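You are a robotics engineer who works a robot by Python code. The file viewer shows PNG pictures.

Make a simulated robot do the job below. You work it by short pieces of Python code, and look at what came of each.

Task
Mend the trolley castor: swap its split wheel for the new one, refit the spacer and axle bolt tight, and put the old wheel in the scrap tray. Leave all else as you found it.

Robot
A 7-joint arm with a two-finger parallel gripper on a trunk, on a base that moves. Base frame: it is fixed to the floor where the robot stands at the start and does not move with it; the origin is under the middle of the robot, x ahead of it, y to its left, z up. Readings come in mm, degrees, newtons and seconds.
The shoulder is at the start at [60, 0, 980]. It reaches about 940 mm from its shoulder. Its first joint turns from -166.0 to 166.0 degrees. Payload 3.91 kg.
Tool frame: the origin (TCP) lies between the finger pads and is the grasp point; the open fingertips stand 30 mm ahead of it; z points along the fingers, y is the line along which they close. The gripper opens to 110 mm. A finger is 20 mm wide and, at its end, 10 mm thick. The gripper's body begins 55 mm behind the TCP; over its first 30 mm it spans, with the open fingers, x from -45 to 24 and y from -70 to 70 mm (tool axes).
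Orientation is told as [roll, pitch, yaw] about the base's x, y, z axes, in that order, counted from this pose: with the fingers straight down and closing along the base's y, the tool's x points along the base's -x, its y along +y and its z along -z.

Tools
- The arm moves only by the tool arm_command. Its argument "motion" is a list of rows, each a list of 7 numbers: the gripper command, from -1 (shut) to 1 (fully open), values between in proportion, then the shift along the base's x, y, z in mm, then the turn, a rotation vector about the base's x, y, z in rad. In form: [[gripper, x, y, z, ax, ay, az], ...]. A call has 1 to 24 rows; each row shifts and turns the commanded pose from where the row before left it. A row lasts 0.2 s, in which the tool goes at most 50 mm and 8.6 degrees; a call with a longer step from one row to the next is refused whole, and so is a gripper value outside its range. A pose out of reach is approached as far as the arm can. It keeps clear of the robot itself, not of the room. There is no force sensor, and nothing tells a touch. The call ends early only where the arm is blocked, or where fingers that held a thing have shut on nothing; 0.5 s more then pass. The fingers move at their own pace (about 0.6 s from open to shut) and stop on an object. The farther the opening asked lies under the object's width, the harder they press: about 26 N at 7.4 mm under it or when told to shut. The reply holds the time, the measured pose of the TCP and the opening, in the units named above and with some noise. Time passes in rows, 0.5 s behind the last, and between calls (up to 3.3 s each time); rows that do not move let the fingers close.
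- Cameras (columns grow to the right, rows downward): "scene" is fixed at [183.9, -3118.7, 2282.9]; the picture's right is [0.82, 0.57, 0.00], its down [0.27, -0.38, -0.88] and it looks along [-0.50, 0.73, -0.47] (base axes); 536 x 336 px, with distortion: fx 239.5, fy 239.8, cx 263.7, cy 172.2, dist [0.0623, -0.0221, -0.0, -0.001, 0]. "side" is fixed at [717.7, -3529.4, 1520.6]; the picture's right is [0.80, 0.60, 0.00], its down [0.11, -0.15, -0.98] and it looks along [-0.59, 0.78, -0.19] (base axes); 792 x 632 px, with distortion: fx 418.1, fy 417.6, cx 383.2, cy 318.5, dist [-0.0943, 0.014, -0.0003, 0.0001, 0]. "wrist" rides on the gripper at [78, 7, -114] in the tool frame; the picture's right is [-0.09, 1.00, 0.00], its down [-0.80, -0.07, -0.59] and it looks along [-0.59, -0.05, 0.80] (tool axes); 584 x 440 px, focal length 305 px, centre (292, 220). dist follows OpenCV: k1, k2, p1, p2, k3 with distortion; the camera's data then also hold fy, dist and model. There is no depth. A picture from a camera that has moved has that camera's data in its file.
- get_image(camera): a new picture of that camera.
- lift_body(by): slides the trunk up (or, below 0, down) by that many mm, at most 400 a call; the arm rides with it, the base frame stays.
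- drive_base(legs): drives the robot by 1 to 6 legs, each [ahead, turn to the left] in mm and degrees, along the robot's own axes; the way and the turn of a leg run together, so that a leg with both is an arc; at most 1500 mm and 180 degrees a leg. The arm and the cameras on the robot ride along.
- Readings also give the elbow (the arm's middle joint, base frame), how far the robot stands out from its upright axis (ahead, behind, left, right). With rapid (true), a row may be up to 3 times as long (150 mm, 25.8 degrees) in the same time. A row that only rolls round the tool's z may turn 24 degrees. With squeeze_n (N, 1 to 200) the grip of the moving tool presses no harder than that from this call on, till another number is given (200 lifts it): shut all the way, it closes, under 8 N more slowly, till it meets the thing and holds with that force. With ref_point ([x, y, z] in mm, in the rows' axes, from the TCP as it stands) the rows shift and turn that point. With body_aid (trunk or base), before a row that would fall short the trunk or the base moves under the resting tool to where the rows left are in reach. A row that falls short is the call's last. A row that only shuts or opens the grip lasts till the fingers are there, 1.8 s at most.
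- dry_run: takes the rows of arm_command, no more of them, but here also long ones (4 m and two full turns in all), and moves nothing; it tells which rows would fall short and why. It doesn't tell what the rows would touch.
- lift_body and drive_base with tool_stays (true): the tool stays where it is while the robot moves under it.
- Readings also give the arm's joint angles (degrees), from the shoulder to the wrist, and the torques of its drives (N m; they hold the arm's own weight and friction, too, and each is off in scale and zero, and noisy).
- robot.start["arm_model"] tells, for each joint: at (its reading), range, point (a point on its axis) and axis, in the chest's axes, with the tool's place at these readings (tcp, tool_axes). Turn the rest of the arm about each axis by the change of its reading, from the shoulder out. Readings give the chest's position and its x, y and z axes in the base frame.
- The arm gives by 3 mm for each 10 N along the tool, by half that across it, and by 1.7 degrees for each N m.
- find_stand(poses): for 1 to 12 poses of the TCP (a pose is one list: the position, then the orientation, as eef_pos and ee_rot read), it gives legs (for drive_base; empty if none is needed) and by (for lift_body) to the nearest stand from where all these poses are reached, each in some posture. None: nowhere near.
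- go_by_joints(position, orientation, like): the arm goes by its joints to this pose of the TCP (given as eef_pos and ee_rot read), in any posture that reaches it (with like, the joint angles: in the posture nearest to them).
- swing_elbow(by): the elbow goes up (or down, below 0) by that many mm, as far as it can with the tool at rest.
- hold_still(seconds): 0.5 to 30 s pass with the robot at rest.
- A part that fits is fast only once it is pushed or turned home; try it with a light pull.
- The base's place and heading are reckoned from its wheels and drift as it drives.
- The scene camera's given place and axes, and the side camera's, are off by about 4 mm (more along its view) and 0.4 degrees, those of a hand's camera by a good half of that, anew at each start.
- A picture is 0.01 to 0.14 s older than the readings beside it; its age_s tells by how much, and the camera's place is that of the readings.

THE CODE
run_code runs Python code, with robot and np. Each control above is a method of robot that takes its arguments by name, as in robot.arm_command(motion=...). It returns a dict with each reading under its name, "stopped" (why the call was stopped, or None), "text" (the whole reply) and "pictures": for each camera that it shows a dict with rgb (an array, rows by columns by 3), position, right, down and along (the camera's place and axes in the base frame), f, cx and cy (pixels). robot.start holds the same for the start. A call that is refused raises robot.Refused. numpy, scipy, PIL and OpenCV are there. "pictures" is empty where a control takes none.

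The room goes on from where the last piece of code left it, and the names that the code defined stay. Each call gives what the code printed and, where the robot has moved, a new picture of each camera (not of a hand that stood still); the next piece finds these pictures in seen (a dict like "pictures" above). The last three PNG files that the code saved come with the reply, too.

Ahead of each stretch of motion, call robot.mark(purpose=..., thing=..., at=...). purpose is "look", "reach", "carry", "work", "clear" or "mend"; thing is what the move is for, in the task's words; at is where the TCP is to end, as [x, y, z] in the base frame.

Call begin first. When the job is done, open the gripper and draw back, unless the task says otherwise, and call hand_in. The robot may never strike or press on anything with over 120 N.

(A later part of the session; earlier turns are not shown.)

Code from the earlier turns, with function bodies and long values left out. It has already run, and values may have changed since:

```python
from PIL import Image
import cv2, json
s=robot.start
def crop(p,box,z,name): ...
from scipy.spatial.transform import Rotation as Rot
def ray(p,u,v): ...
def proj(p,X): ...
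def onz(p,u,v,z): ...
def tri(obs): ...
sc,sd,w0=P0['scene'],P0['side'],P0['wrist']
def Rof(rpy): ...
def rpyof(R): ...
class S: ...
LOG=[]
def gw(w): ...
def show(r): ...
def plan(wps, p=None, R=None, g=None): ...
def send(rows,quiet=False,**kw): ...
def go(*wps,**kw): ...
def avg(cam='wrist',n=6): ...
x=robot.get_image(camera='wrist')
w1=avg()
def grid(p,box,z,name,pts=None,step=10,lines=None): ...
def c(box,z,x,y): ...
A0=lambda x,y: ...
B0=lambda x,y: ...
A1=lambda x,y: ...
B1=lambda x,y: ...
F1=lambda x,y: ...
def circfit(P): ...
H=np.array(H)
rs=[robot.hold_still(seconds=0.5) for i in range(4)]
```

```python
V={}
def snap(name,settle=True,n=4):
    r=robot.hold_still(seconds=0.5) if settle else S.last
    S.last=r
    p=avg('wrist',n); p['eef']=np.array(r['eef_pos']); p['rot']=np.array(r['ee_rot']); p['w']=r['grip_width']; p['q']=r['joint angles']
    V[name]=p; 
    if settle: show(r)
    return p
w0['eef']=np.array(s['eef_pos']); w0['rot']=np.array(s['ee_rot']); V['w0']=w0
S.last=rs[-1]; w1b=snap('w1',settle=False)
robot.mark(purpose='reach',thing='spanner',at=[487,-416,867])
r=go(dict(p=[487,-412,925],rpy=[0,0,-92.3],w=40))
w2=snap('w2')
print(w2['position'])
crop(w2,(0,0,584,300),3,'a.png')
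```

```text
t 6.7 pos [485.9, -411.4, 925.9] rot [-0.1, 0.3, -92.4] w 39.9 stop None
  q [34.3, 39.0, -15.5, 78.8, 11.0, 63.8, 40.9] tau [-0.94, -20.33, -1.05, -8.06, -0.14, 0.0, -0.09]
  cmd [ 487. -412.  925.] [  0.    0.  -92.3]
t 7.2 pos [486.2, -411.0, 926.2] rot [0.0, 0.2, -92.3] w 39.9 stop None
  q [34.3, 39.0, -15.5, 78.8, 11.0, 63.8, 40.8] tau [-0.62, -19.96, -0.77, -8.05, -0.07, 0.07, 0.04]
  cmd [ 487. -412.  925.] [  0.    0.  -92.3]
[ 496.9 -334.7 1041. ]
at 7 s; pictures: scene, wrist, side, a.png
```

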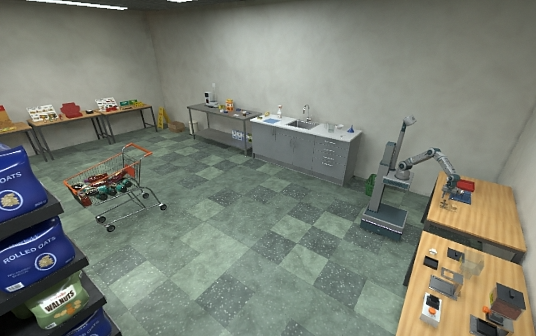

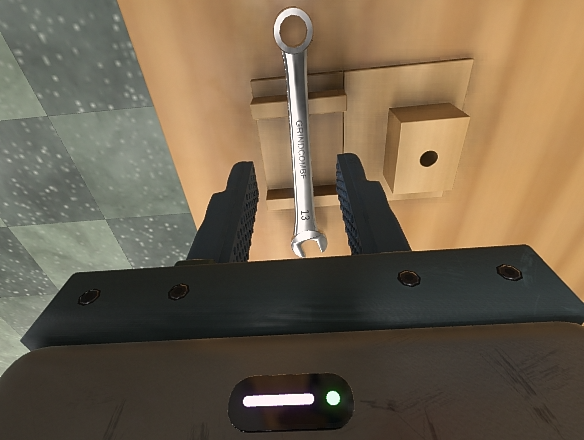

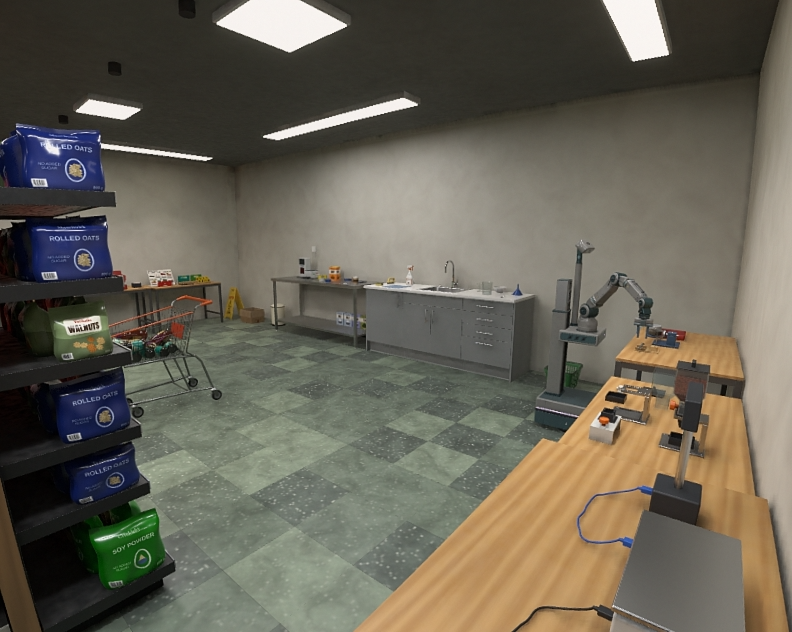

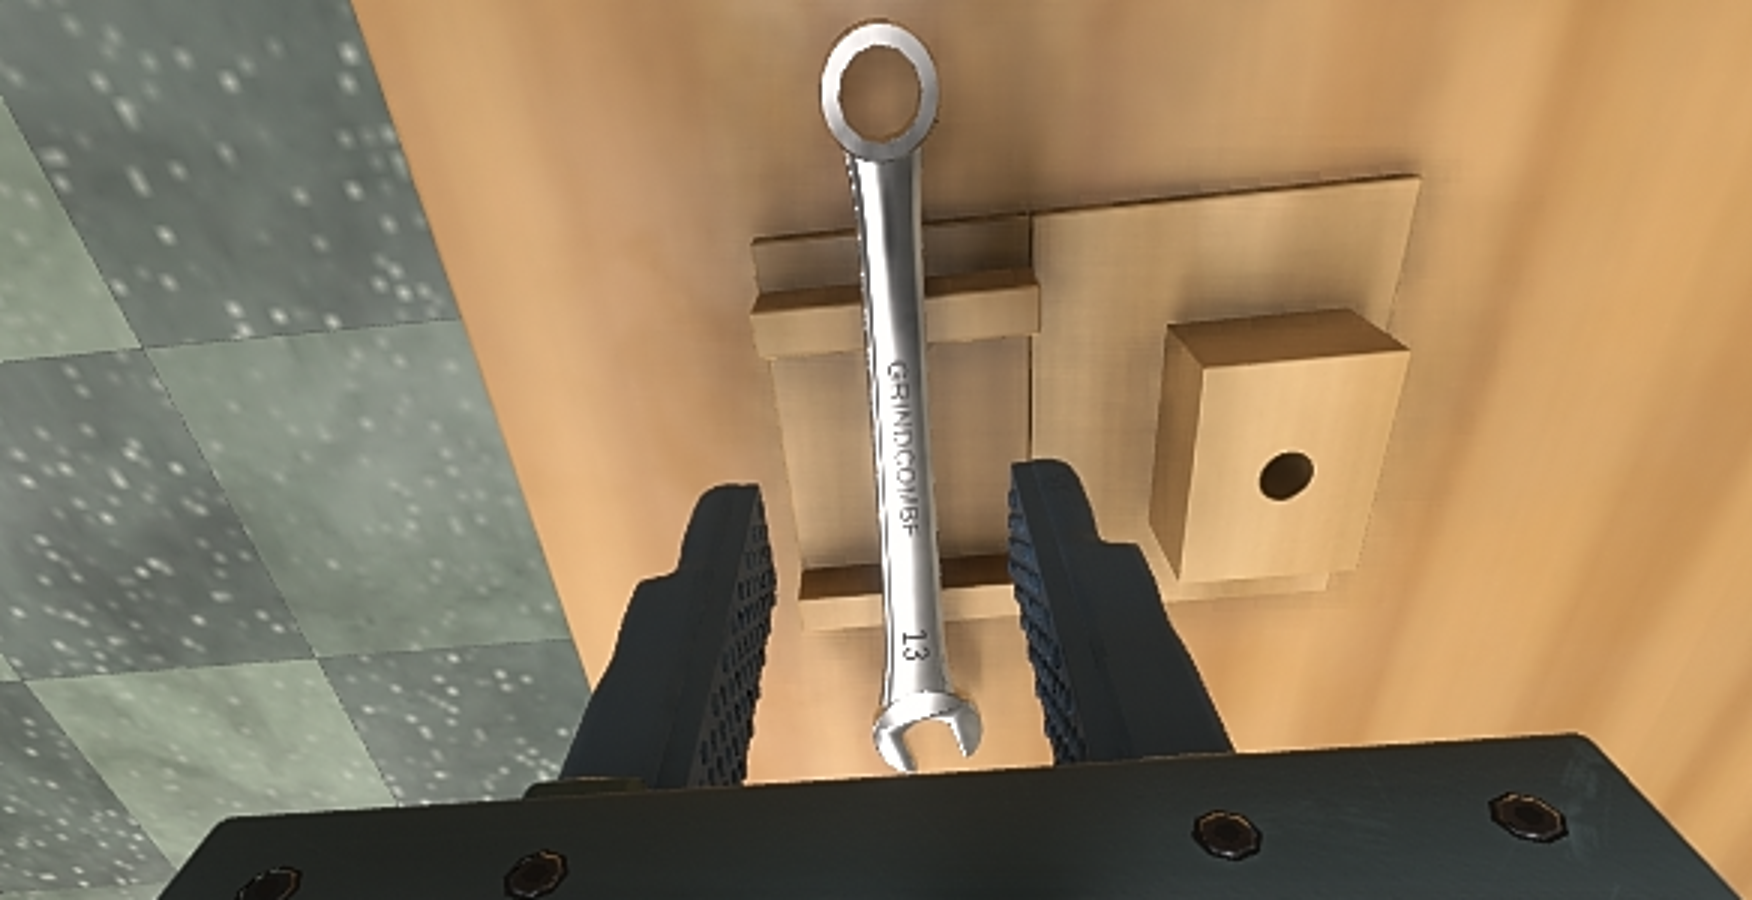

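```python
crop(w2,(263,0,323,65),16,'a.png')
crop(w2,(240,50,480,230),6,'b.png')
crop(w1b,(0,0,200,150),6,'c.png')
```

```text
at 7 s; pictures: a.png, b.png, c.png
```

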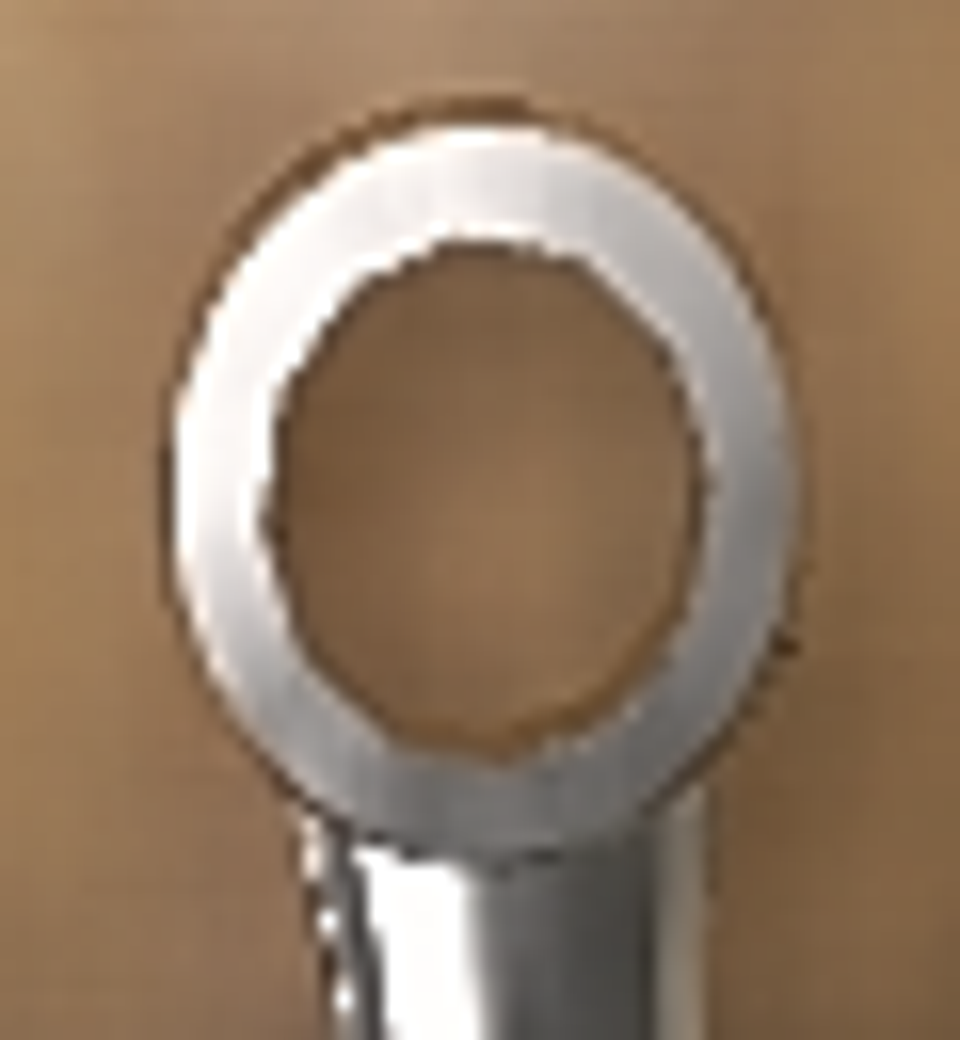

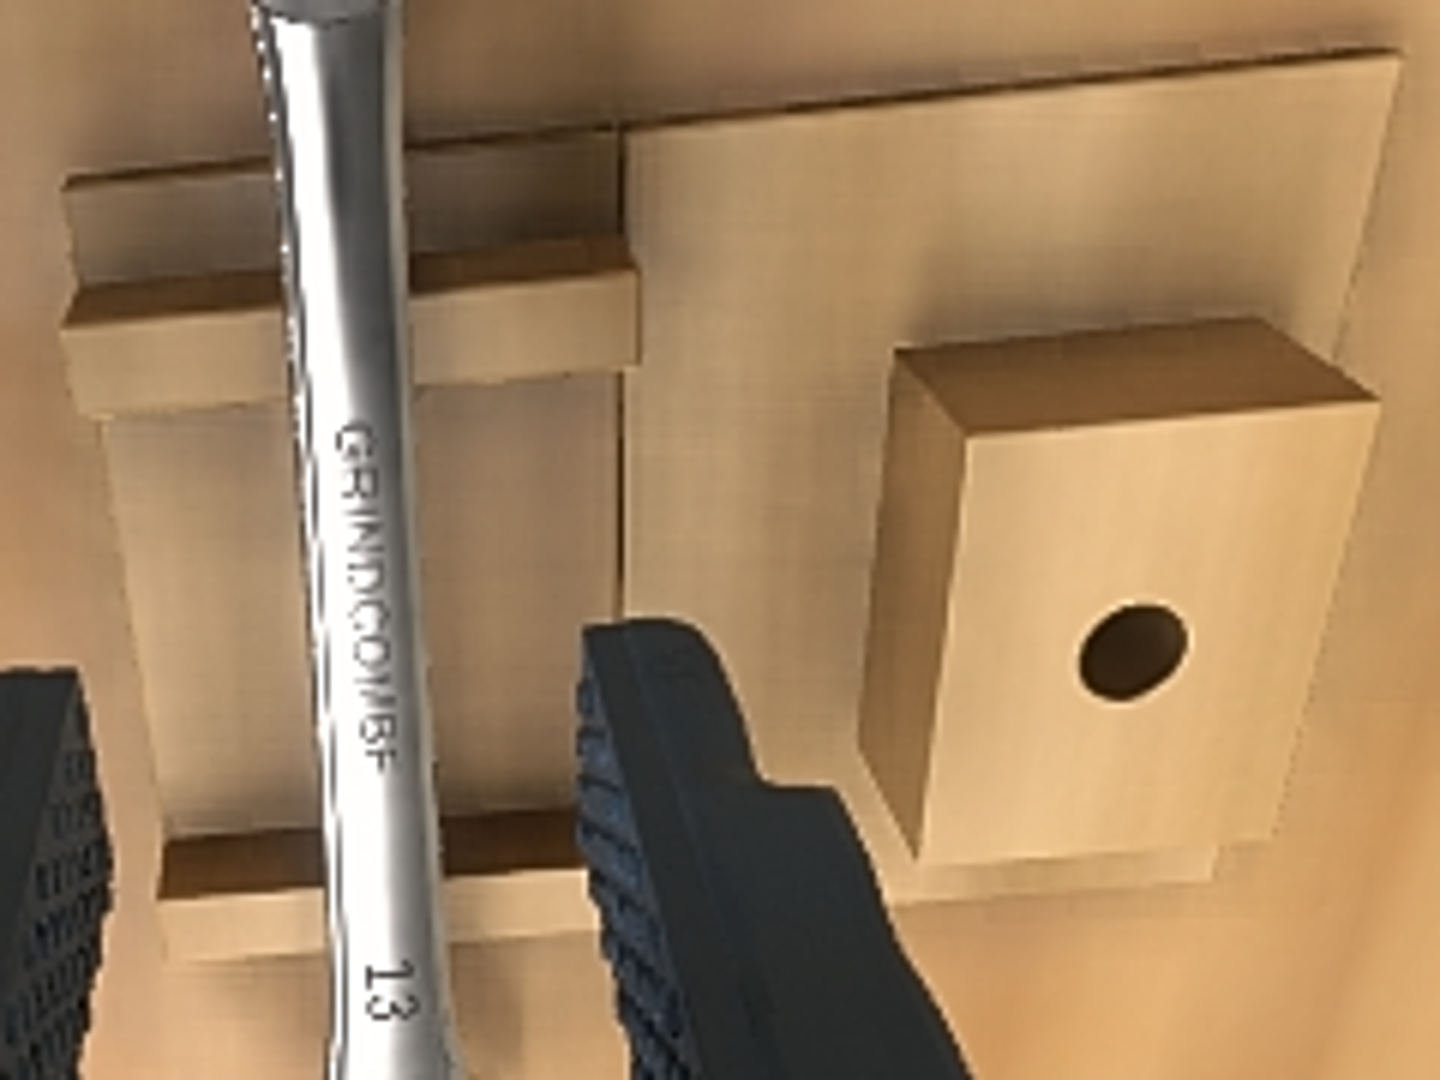

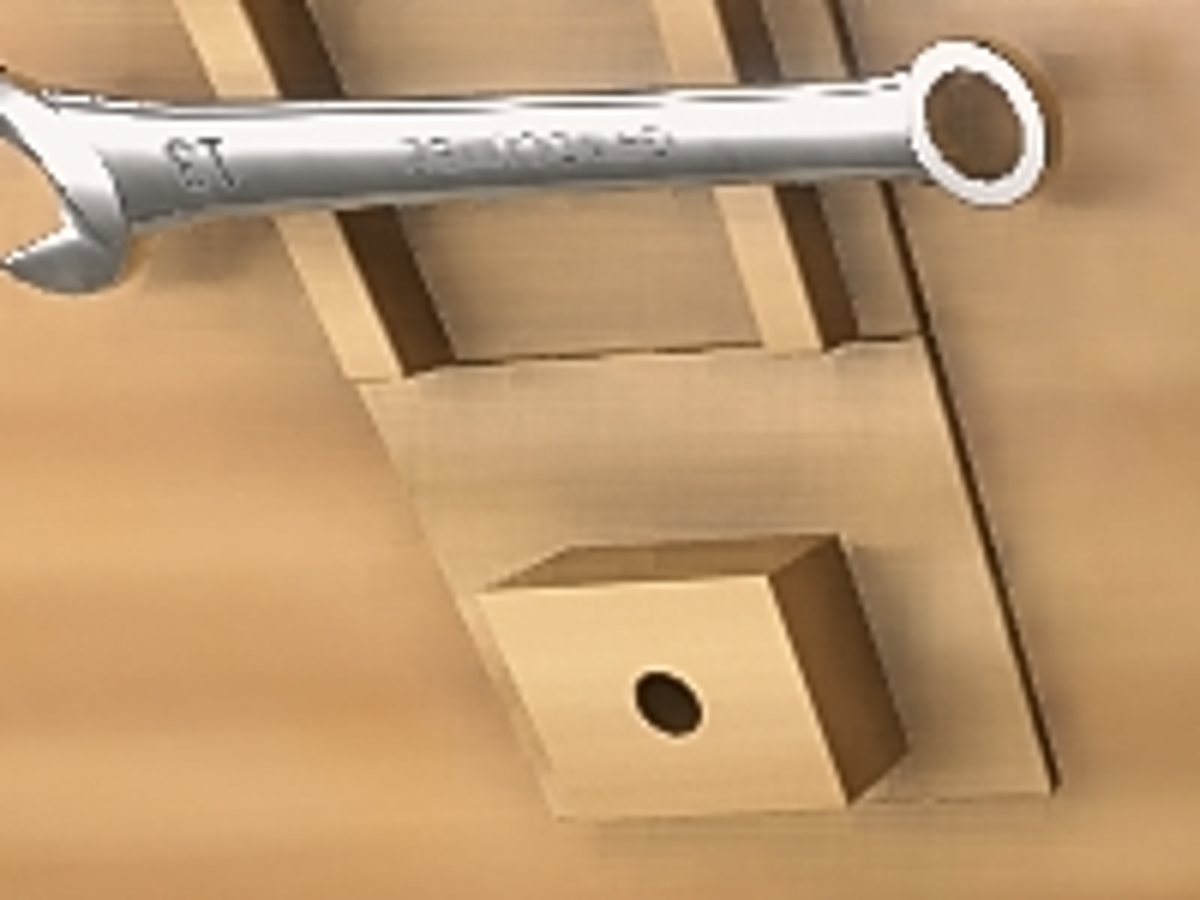

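```python
def bright(p,g=0.6):
    q=dict(p); q['rgb']=(255*(p['rgb']/255.)**g).astype(np.uint8); return q
# nominal hand-eye from pictures
def he(p):
    R=Rof(p['rot']); return R.T@(p['position']-p['eef']), R.T@np.stack([p['right'],p['down'],p['along']],1)
for k in V: 
    t,Rc=he(V[k]); print(k,t,Rot.from_matrix(Rc).as_euler('xyz',degrees=True))
T0=np.array([78,7,-114.]); RC0=Rot.from_matrix([he(V[k])[1] for k in V]).mean().as_matrix()
def toolcam(t=None,Rc=None):
    t=S.t if t is None else t; Rc=S.Rc if Rc is None else Rc
    return dict(position=t,right=Rc[:,0],down=Rc[:,1],along=Rc[:,2],f=304.8,cx=292.,cy=220.)
S.t=T0;S.Rc=RC0
tc=toolcam()
for w in (109.9,39.9):
    print(w,proj(tc,[[10,-w/2,30],[-10,-w/2,30],[10,w/2,30],[-10,w/2,30]]))
crop(bright(w1b),(155,155,205,215),14,'a.png')
crop(bright(w0),(395,138,445,198),14,'b.png')
crop(bright(w2),(230,140,370,215),10,'c.png')
```

```text
w0 [  76.7     6.6  -115.83] [-36.35  -0.02  95.07]
w1 [  75.2    7.7 -114.3] [-36.35  -0.02  95.17]
w2 [  77.07    7.63 -114.53] [-36.48   0.09  94.94]
109.9 [[185.33 169.29]
 [195.84 201.35]
 [398.58 151.87]
 [394.22 186.29]]
39.9 [[251.57 163.88]
 [257.56 196.66]
 [328.96 157.56]
 [329.57 191.19]]
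at 7 s; pictures: a.png, b.png, c.png
```

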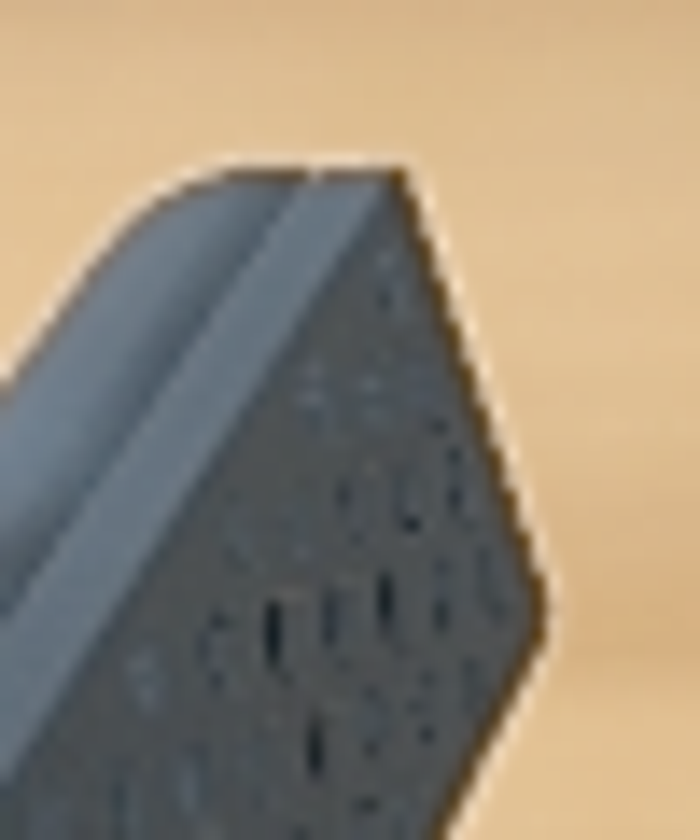

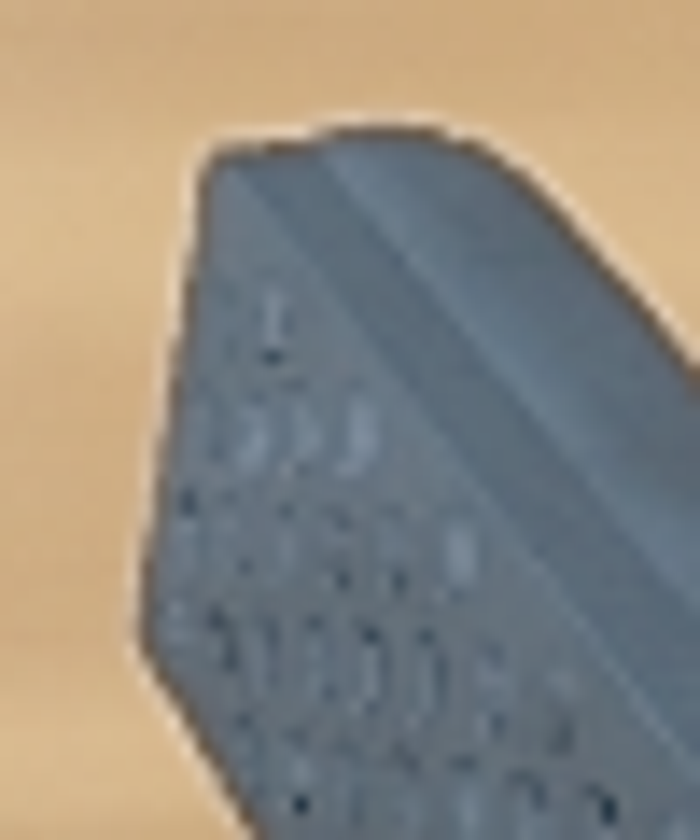

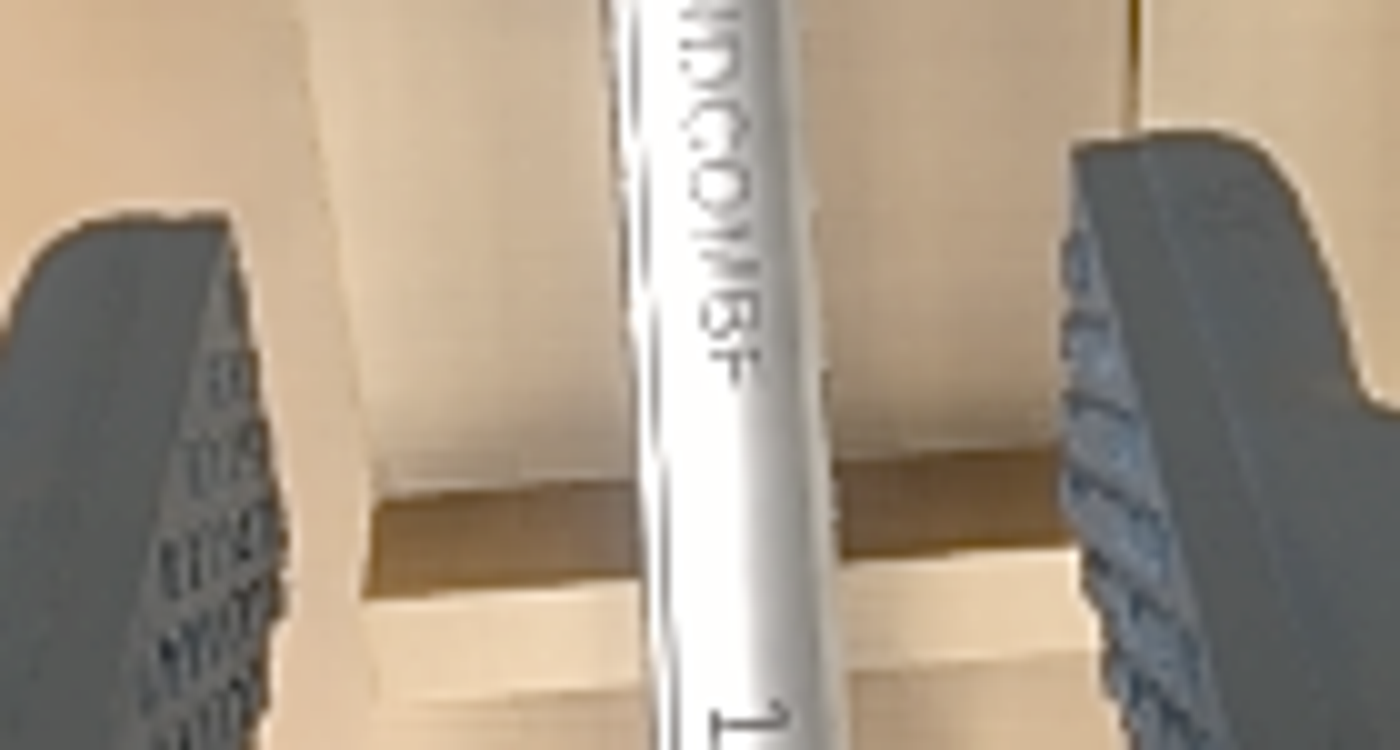

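```python
from scipy.optimize import least_squares
OBS={}
def ob(name,view,box,z,x,y): OBS.setdefault(name,{})[view]=(box[0]+x/z,box[1]+y/z)
def obs(view,box,z,**k):
    for n,(x,y) in k.items(): ob(n,view,box,z,x,y)
obs('w0',(290,210),9,screw=(205,301),pcorner=(117,232),crack1=(709,357),crack2=(917,323))
obs('w0',(90,180),8,ring=(1047,328),bt1=(814,626),bb1=(852,521),rail1=(877,440),board0=(882,100),board1=(950,390))
obs('w1',(0,0),6,ring=(975,123),bt1=(767,575),bb1=(838,535),bt2=(847,805),bb2=(907,748),bt4=(478,592),bb4=(570,548),hole=(669,704),rail1=(824,353),board1=(918,335),board2=(1050,792))
obs('w2',(240,50),6,bt1=(967,437),bb1=(894,349),bt2=(1380,399),bb2=(1259,317),bt4=(918,863),bb4=(859,742),hole=(1133.5,653),rail1=(638,268),board1=(621,131),board2=(1400,56),board0=(63,187))
obs('w2',(263,0),16,ring=(487,503))
# w1 (first) -> w1b shift by flow
def track(pa,pb,uv,win=15):
    a=cv2.cvtColor(pa['rgb'],cv2.COLOR_RGB2GRAY);b=cv2.cvtColor(pb['rgb'],cv2.COLOR_RGB2GRAY)
    q,st,e=cv2.calcOpticalFlowPyrLK(a,b,np.array(uv,np.float32).reshape(-1,1,2)-0.5,None,winSize=(win,win),maxLevel=2)
    return q[:,0]+0.5
for n,uv in dict(screw=(908/3,244/3),pcorner=(866/3,200/3),crack1=(320+412/6,110/6),crack2=(320+638/6,52/6)).items():
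    OBS[n]['w1']=tuple(track(w1,w1b,[uv])[0]); print(n,uv,OBS[n]['w1'])
FING=[(109.9,-1,1,183.7,167.0),(109.9,-1,-1,194.3,199.8),(109.9,1,1,409.7,148.9),(109.9,1,-1,404.8,184.0),(39.9,-1,1,252.7,161.4),(39.9,1,1,337.2,154.6)]
def pj(t,Rc,X):
    c_=(np.atleast_2d(X)-t)@Rc; return c_[:,:2]/c_[:,2:]*304.8+[292,220]
def BA(sp=0.5,sr=0.1,verbose=True):
    names=[n for n in OBS if len(OBS[n])>1]; views=sorted({v for n in names for v in OBS[n]})
    X0=[tri([(V[v],*uv) for v,uv in OBS[n].items()])[0] for n in names]
    nv=len(views)
    def f(x,ret=False):
        t=T0+x[:3]; Rc=Rot.from_rotvec(np.radians(x[3:6])).as_matrix()@RC0
        hw,off,tz=x[6:9]; dv=x[9:9+6*nv].reshape(-1,6); X=x[9+6*nv:].reshape(-1,3)
        res=[x[:3]/3,x[3:6]/0.3,[(hw-10)/0.3,(off-0.7)/1,(tz-30)/0.7],(dv[:,:3]/sp).ravel(),(dv[:,3:]/sr).ravel()]
        fr=[pj(t,Rc,np.array([sx*hw,sy*(w/2+off),tz]))[0]-[u,v] for w,sy,sx,u,v in FING]; res+= [np.ravel(fr)/0.3]
        cams={}
        for i,v in enumerate(views):
            R=Rot.from_rotvec(np.radians(dv[i,3:])).as_matrix()@Rof(V[v]['rot']); cams[v]=(V[v]['eef']+dv[i,:3]+R@t,R@Rc)
        rr={}
        for i,n in enumerate(names):
            for v,uv in OBS[n].items():
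                e=pj(*cams[v],X[i])[0]-uv; res.append(e/0.3); rr.setdefault(n,[]).append(e.round(1).tolist())
        if ret: return t,Rc,dv,X,cams,rr,fr
        return np.concatenate(res)
    sol=least_squares(f,np.r_[np.zeros(6),10,0.7,30,np.zeros(6*nv),np.ravel(X0)],loss='soft_l1',f_scale=2)
    t,Rc,dv,X,cams,rr,fr=f(sol.x,True)
    sdv=np.sqrt(np.diag(np.linalg.inv(sol.jac.T@sol.jac)))
    S.t,S.Rc=t,Rc; S.X=dict(zip(names,X)); S.cams=cams
    print('t',t,'rot',sol.x[3:6],'fing',sol.x[6:9],'sd',sdv[:9],'cost',sol.cost)
    if verbose:
        print('fing res',np.round(fr,1).tolist())
        for v,d in zip(views,dv): print(v,d)
        for i,n in enumerate(names): print(n,X[i],sdv[9+6*nv+3*i:][:3],rr[n])
def cam(v,ba=True):
    p=V[v] if isinstance(v,str) else v
    if ba and isinstance(v,str) and v in S.cams: t,Rc=S.cams[v]
    else: R=Rof(p['rot']); t,Rc=p['eef']+R@S.t,R@S.Rc
    q=toolcam(t,Rc); q['rgb']=p['rgb']; return q
BA()
```

```text
screw (302.6666666666667, 81.33333333333333) (np.float32(301.94556), np.float32(80.65106))
pcorner (288.6666666666667, 66.66666666666667) (np.float32(288.09973), np.float32(65.861435))
crack1 (388.6666666666667, 18.333333333333332) (np.float32(387.95355), np.float32(17.407877))
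crack2 (426.3333333333333, 8.666666666666666) (np.float32(425.87628), np.float32(7.827593))
t [  74.33    4.32 -109.23] rot [ 0.   -0.04 -0.05] fing [ 9.78  0.97 29.8 ] sd [0.47 0.39 0.84 0.12 0.14 0.09 0.08 0.16 0.7 ] cost 16.75686907402402
fing res [[-0.0, 0.1], [0.1, 0.0], [0.2, -0.2], [-0.2, -0.0], [-0.1, 0.1], [0.0, 0.0]]
w0 [-0.06 -0.34  0.24 -0.06 -0.01  0.01]
w1 [ 0.02  0.42 -0.41  0.08 -0.01 -0.05]
w2 [ 0.04 -0.07  0.15  0.01 -0.02 -0.02]
screw [ 555.74 -231.38  835.49] [0.79 0.56 1.88] [[-0.2, 0.0], [0.1, -0.0]]
pcorner [ 540.9  -244.47  834.35] [0.72 0.54 1.82] [[0.0, -0.0], [-0.0, 0.0]]
crack1 [ 502.77 -168.52  913.45] [0.58 0.54 1.45] [[0.0, 0.0], [-0.0, -0.0]]
crack2 [ 499.44 -142.49  913.27] [0.61 0.62 1.47] [[0.1, 0.0], [-0.1, -0.0]]
ring [ 492.35 -351.79  850.77] [0.48 0.52 1.38] [[-0.7, -0.1], [0.1, 0.5], [-0.3, -0.1]]
bt1 [ 549.79 -405.07  857.06] [0.67 0.8  1.69] [[0.0, -0.0], [-0.0, -0.0], [0.0, -0.0]]
bb1 [ 550.13 -405.07  828.17] [0.7  0.8  1.81] [[0.4, -0.1], [-0.1, -0.2], [0.2, 0.1]]
rail1 [ 520.07 -388.94  843.  ] [0.54 0.68 1.62] [[0.1, 0.2], [0.4, -0.4], [0.1, 0.2]]
board0 [ 461.63 -377.25  825.32] [0.5  0.58 1.45] [[-0.4, -0.0], [0.0, -0.2]]
board1 [ 520.49 -378.79  829.28] [0.55 0.64 1.62] [[0.2, 0.1], [0.2, -0.2], [0.1, 0.2]]
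bt2 [ 588.45 -405.88  858.55] [0.96 0.93 1.92] [[0.1, -0.1], [0.0, 0.0]]
bb2 [ 588.19 -405.59  830.98] [1.06 1.   2.24] [[-0.2, 0.3], [-0.1, -0.1]]
bt4 [ 548.23 -454.07  857.05] [1.18 2.6  3.95] [[-0.0, 0.0], [-0.0, -0.0]]
bb4 [ 548.18 -453.24  829.09] [1.21 2.58 4.35] [[-0.1, 0.1], [-0.1, -0.1]]
hole [ 568.93 -430.47  857.38] [1.03 1.4  2.52] [[-0.1, 0.1], [-0.0, -0.1]]
board2 [ 599.45 -382.11  827.95] [1.   0.78 1.94] [[0.1, -0.2], [0.1, 0.1]]
at 7 s; pictures: none, as the robot has not moved
```

```python
c2=cam('w2'); c1=cam('w1')
def ortho(p,center,z,half=20,res=0.05,name=None,marks=None,circles=None,polys=None,hy=None,gam=1.0):
    # top view: image right = +y, image down = +x  (like the wrist picture at yaw 0)
    hy=hy or half
    xs=center[0]+np.arange(-half,half,res)+res/2; ys=center[1]+np.arange(-hy,hy,res)+res/2
    X,Y=np.meshgrid(xs,ys,indexing='ij'); P=np.stack([X,Y,np.full_like(X,z)],-1).reshape(-1,3)
    Rc=np.stack([p['right'],p['down'],p['along']],1)
    uv=pj(p['position'],Rc,P).reshape(len(xs),len(ys),2).astype(np.float32)-0.5
    im=cv2.remap(p['rgb'],uv[...,0],uv[...,1],cv2.INTER_CUBIC)
    im=(255*(im/255.)**gam).astype(np.uint8)
    from PIL import ImageDraw
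    I=Image.fromarray(im); d=ImageDraw.Draw(I)
    f=lambda x,y:((y-center[1]+hy)/res,(x-center[0]+half)/res)
    st=5 if half<=30 else (10 if half<80 else 20)
    for y in np.arange(np.ceil((center[1]-hy)/st)*st,center[1]+hy,st):
        u=f(0,y)[0]; d.line([u,0,u,10],fill=(255,255,0)); d.text((u+2,10),'%d'%y,fill=(255,255,0))
    for x in np.arange(np.ceil((center[0]-half)/st)*st,center[0]+half,st):
        v=f(x,0)[1]; d.line([0,v,10,v],fill=(255,255,0)); d.text((12,v-4),'%d'%x,fill=(255,255,0))
    for m in marks or []:
        u,v=f(*m[:2]); d.line([u-5,v,u+5,v],fill=(255,0,0)); d.line([u,v-5,u,v+5],fill=(255,0,0))
    for x,y,r in circles or []:
        u,v=f(x,y); d.ellipse([u-r/res,v-r/res,u+r/res,v+r/res],outline=(0,255,0))
    for L in polys or []:
        d.line([f(*q[:2]) for q in L],fill=(255,0,0))
    if name: I.save(name)
    return I
ortho(c2,(490,-430),847.5,half=25,hy=95,res=0.125,name='a.png')
ortho(c1,(538,-150),931,half=20,res=0.05,name='b.png')
ortho(c1,(560,-155),913.4,half=80,hy=70,res=0.16,name='c.png')
```

```text
at 7 s; pictures: a.png, b.png, c.png
```

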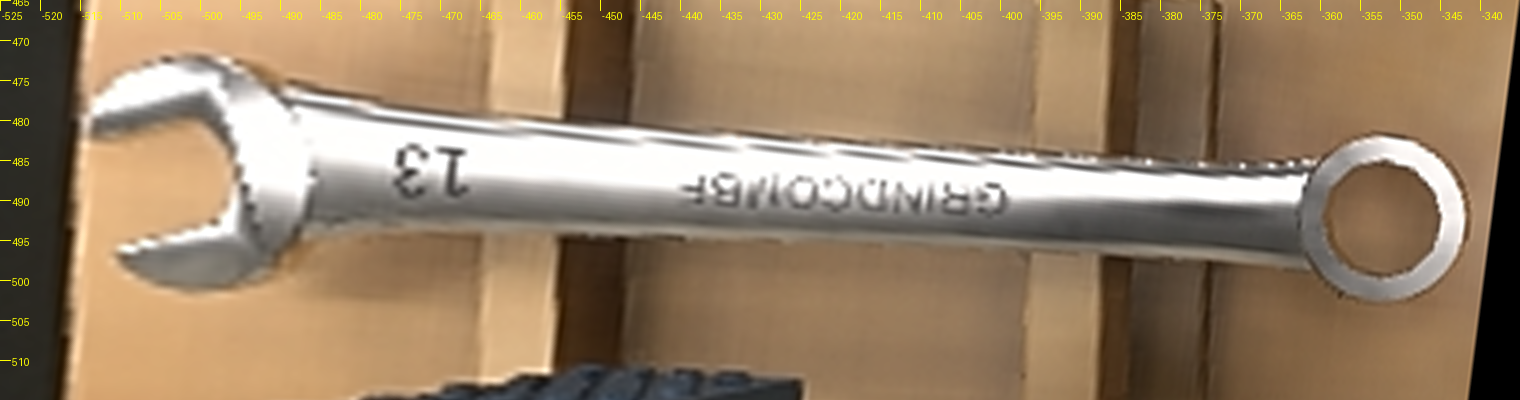

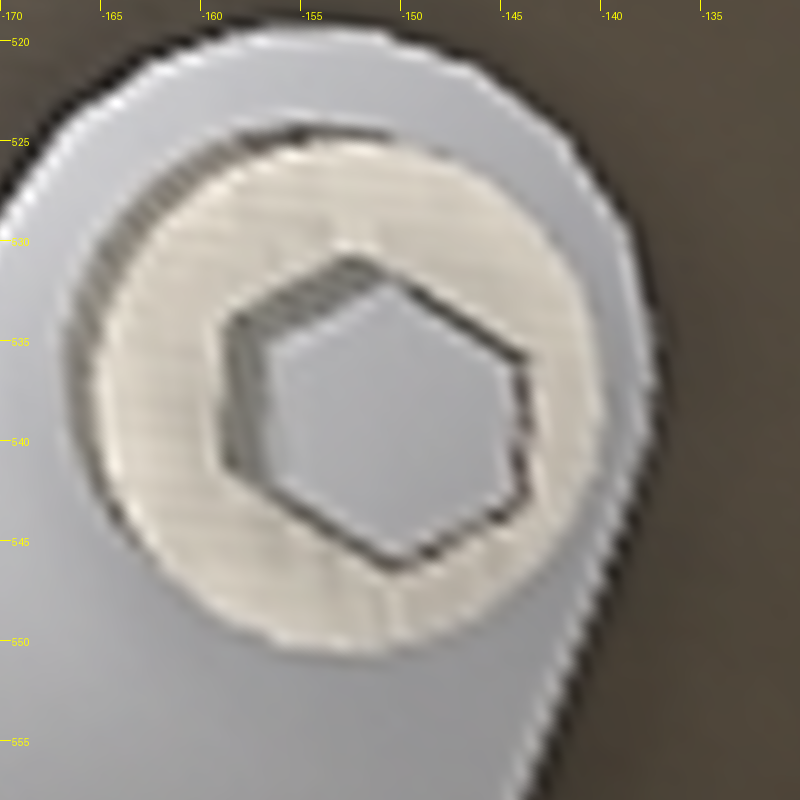

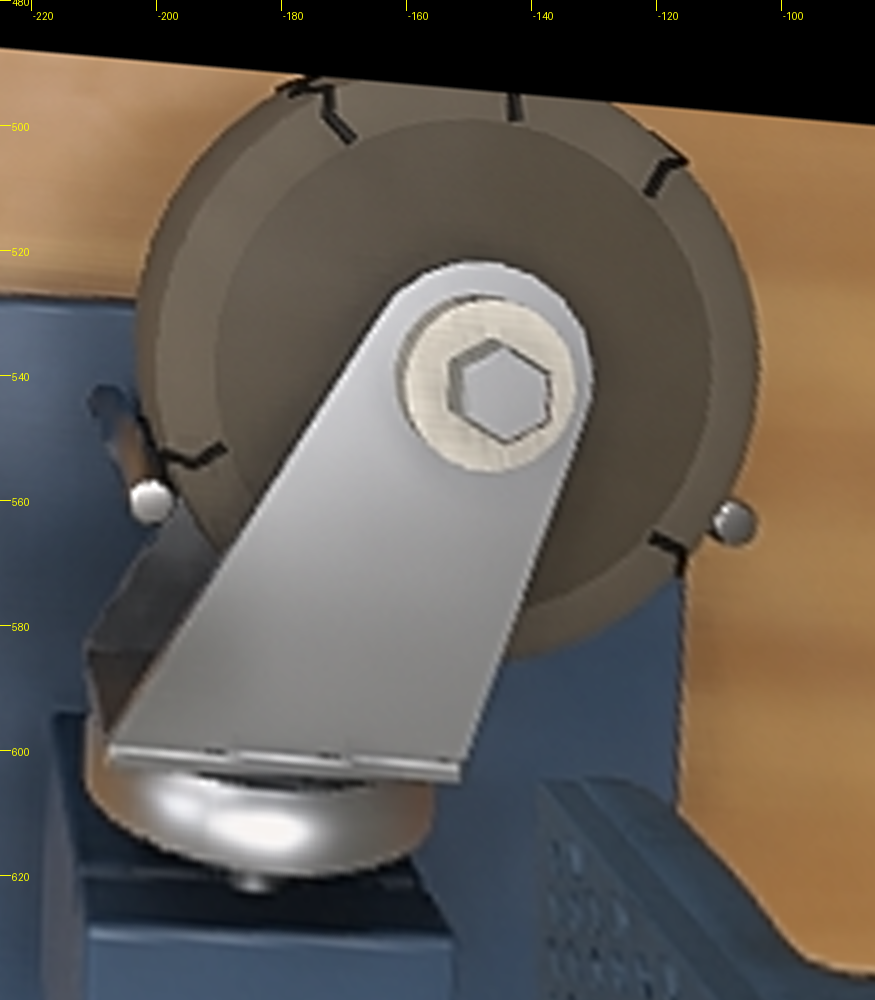

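```python
def stack(ims,name,horiz=False):
    a=[np.array(i) for i in ims]; Image.fromarray(np.concatenate(a,1 if horiz else 0)).save(name)
c0=cam('w0')
stack([ortho(cc,(490,-430),847,half=20,hy=95,res=0.125) for cc in (c2,c1,c0)],'a.png')
stack([ortho(cc,(492,-352),850.8,half=20,res=0.08,circles=[(492.3,-351.8,10.4),(492.3,-351.8,7.5)]) for cc in (c2,c1,c0)],'b.png',True)
```

```text
at 7 s; pictures: a.png, b.png
```

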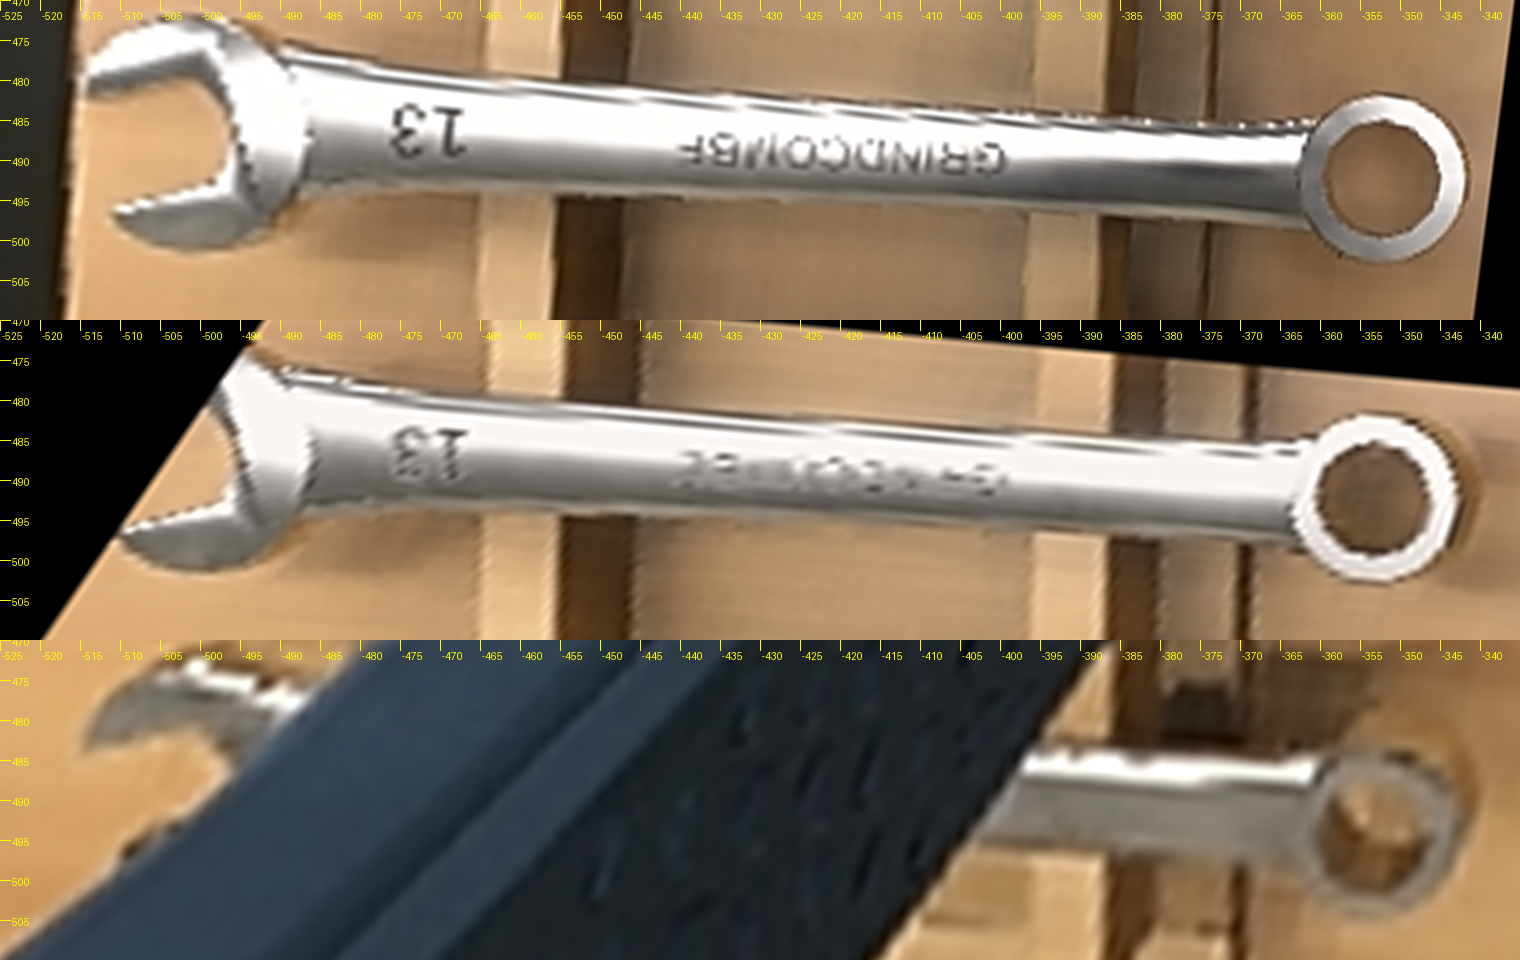

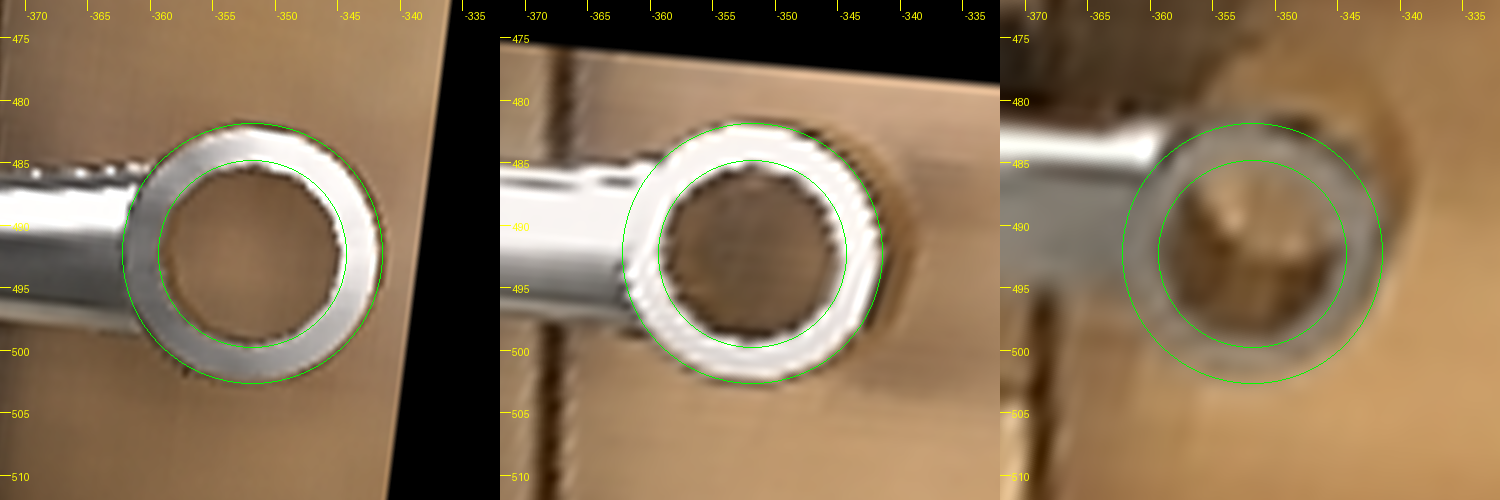

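```python
robot.mark(purpose='reach',thing='spanner',at=[488.6,-417,864])
r=go(dict(p=[489,-417.5,863.5],rpy=[0,0,-93.2],w=30,v=25))
w3=snap('w3',settle=False)
r=go(dict(w=0,n=1),dict(n=1))
w4=snap('w4',settle=False)
S.spanner_home=(np.array(r['eef_pos']),np.array(r['ee_rot']),S.p.copy())
stack([Image.fromarray(p['rgb']).crop((200,0,400,270)).resize((800,1080),Image.BICUBIC) for p in (w3,w4)],'a.png',True)
```

```text
t 8.3 pos [489.1, -415.0, 862.1] rot [0.2, 0.2, -93.2] w 29.8 stop None
  q [35.6, 43.5, -13.5, 81.2, 11.3, 56.4, 41.5] tau [-0.55, -19.88, -0.83, -7.82, -0.1, 0.21, -0.06]
  cmd [ 489.  -417.5  863.5] [  0.    0.  -93.2]
t 9.0 pos [489.1, -415.0, 861.7] rot [0.2, 0.2, -93.2] w 12.6 stop None
  q [35.7, 43.6, -13.5, 81.2, 11.3, 56.4, 41.4] tau [-0.38, -20.67, -1.05, -8.2, -0.04, 0.08, 0.0]
  cmd [ 489.  -417.5  863.5] [  0.    0.  -93.2]
at 9 s; pictures: scene, wrist, side, a.png
```

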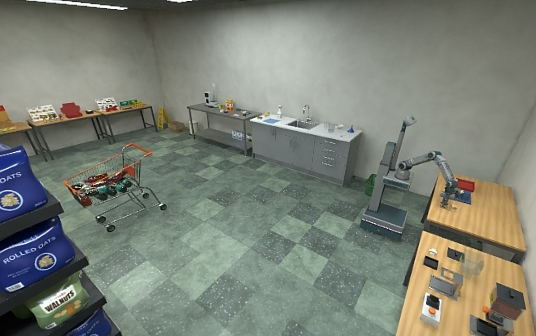

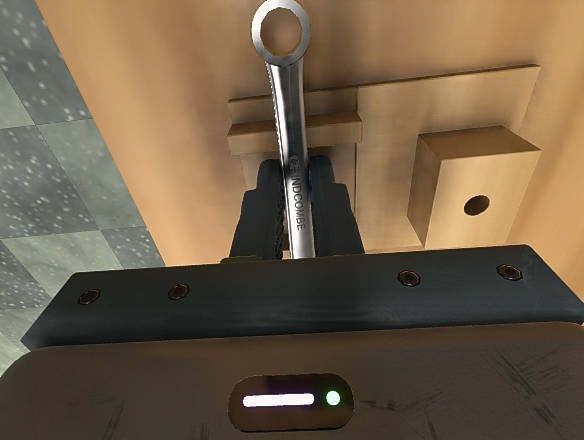

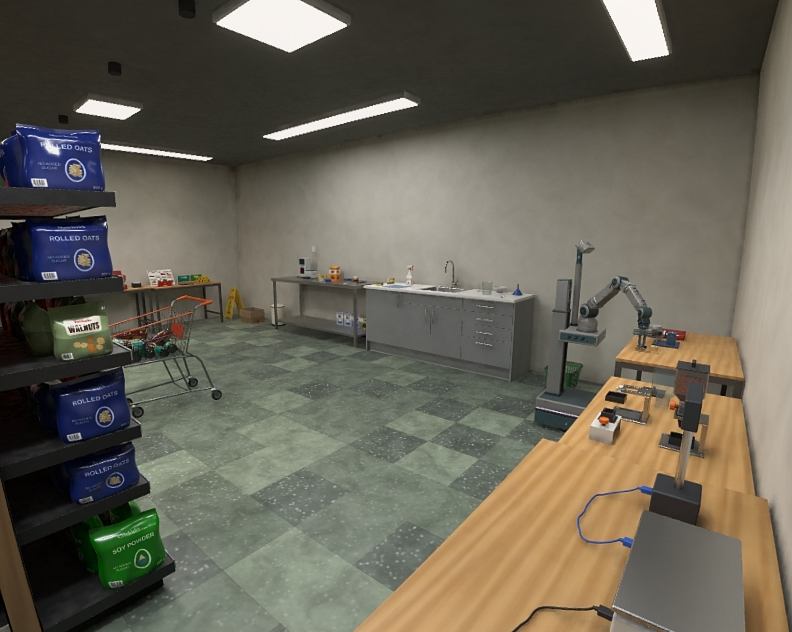

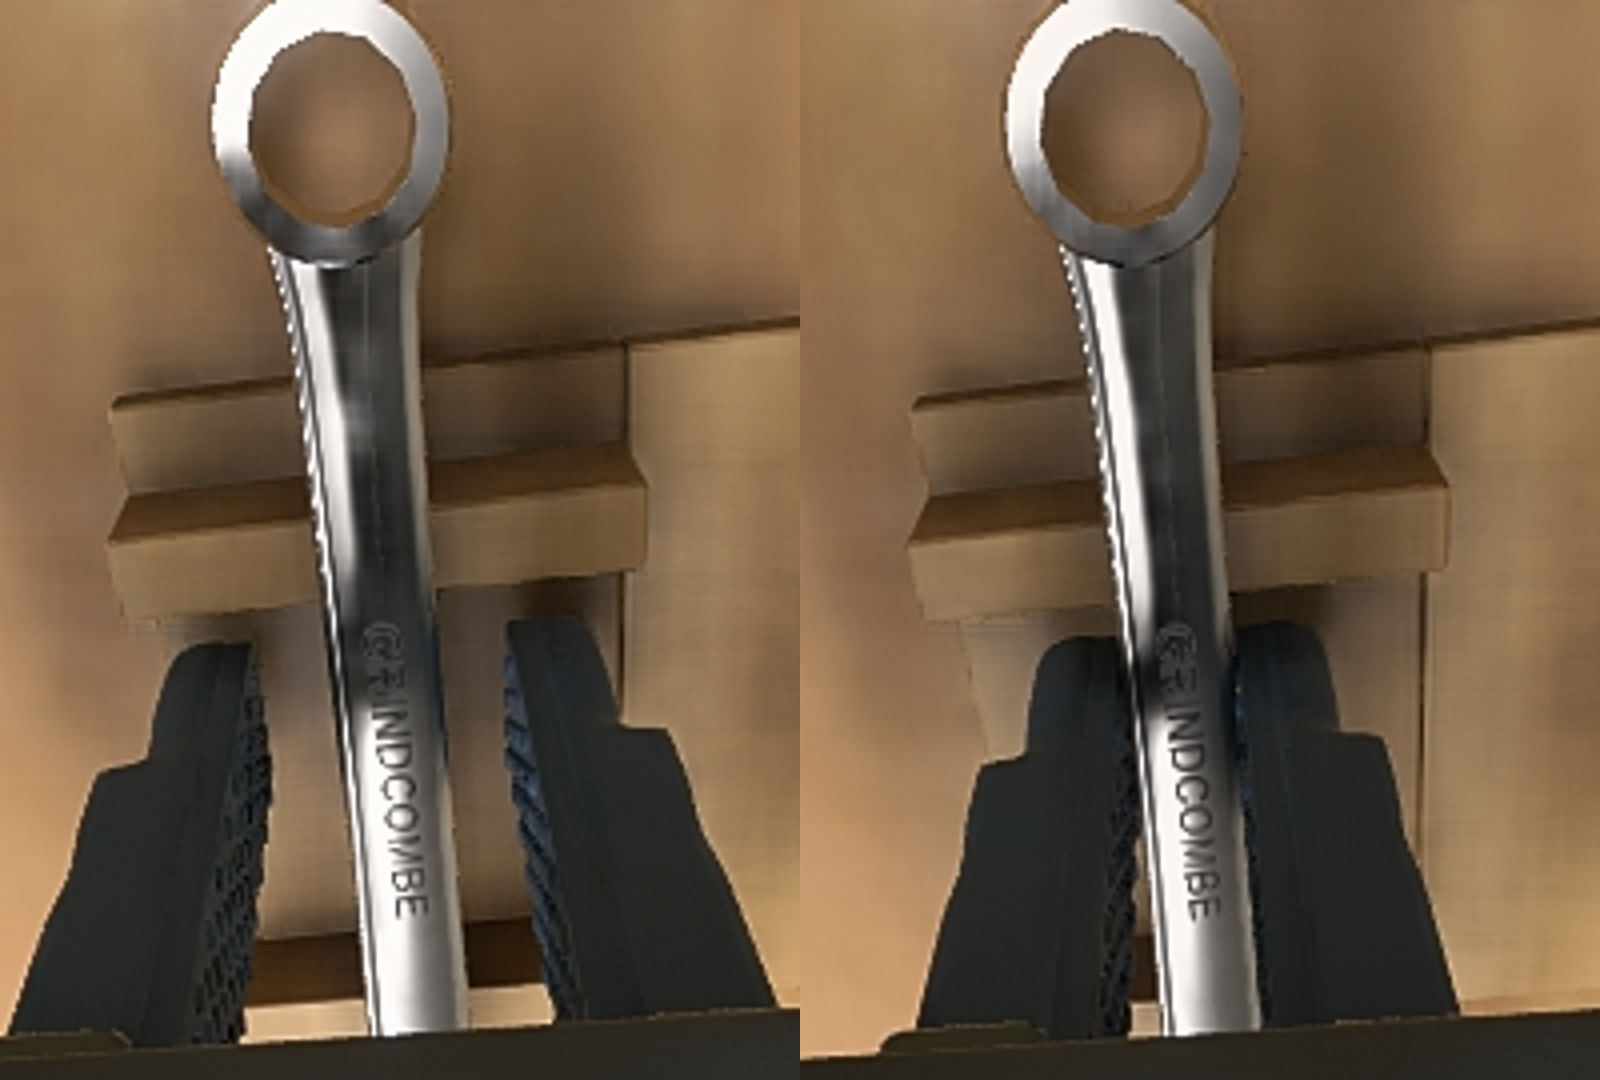

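```python
def overlay(v,box,z,name,names=None):
    from PIL import ImageDraw
    cc=cam(v); im=Image.fromarray(cc['rgb']).crop(box); im=im.resize((int(im.width*z),int(im.height*z)),Image.BICUBIC); d=ImageDraw.Draw(im)
    for n,X in S.X.items():
        if names and n not in names: continue
        u,vv=proj(cc,X)[0]; x_,y_=(u-box[0])*z,(vv-box[1])*z
        if 0<x_<im.width and 0<y_<im.height:
            d.ellipse([x_-1.5,y_-1.5,x_+1.5,y_+1.5],fill=(255,0,0)); d.text((x_+8,y_+8),n,fill=(0,255,0)); print(n,round(x_),round(y_))
    im.save(name)
overlay('w3',(220,0,550,260),4.5,'a.png')
print(w3['position'],he(w3)[0],w4['position'],he(w4)[0])
print(LOG[-1]['text'])
```

```text
ring 275 165
bt1 989 738
bb1 887 620
rail1 631 559
board0 29 472
board1 608 410
bt2 1443 696
bb2 1267 584
bt4 913 1135
bb4 837 983
hole 1150 942
board2 1436 318
[ 499.7 -338.9  977.4] [  76.98    6.74 -115.01] [ 499.7 -339.1  977. ] [  76.78    6.75 -115.01]
clock: 9.0
eef_pos: [489.1, -415.0, 861.7]
ee_rot: [0.2, 0.2, -93.2]
grip_width: 12.6
joint angles: [35.7, 43.6, -13.5, 81.2, 11.3, 56.4, 41.4]
joint torques: [-0.38, -20.67, -1.05, -8.2, -0.04, 0.08, 0.0]
elbow: [288.6, -172.9, 1230.2]
joints allow a turn about the tool's z of: [160.0, -250.0]
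trunk travel left (down, up): [-425.0, 185.0]
robot x, y, heading: [-1.8, 1.4, 0.1]
stands out: [546.0, 250.0, 258.0, 474.0]
chest position: [1.1, -0.4, 979.9]
chest axes: [[1.0, 0.0, -0.0001], [0.0, 1.0, 0.0001], [0.0001, -0.0001, 1.0]]
at 9 s; pictures: a.png
```

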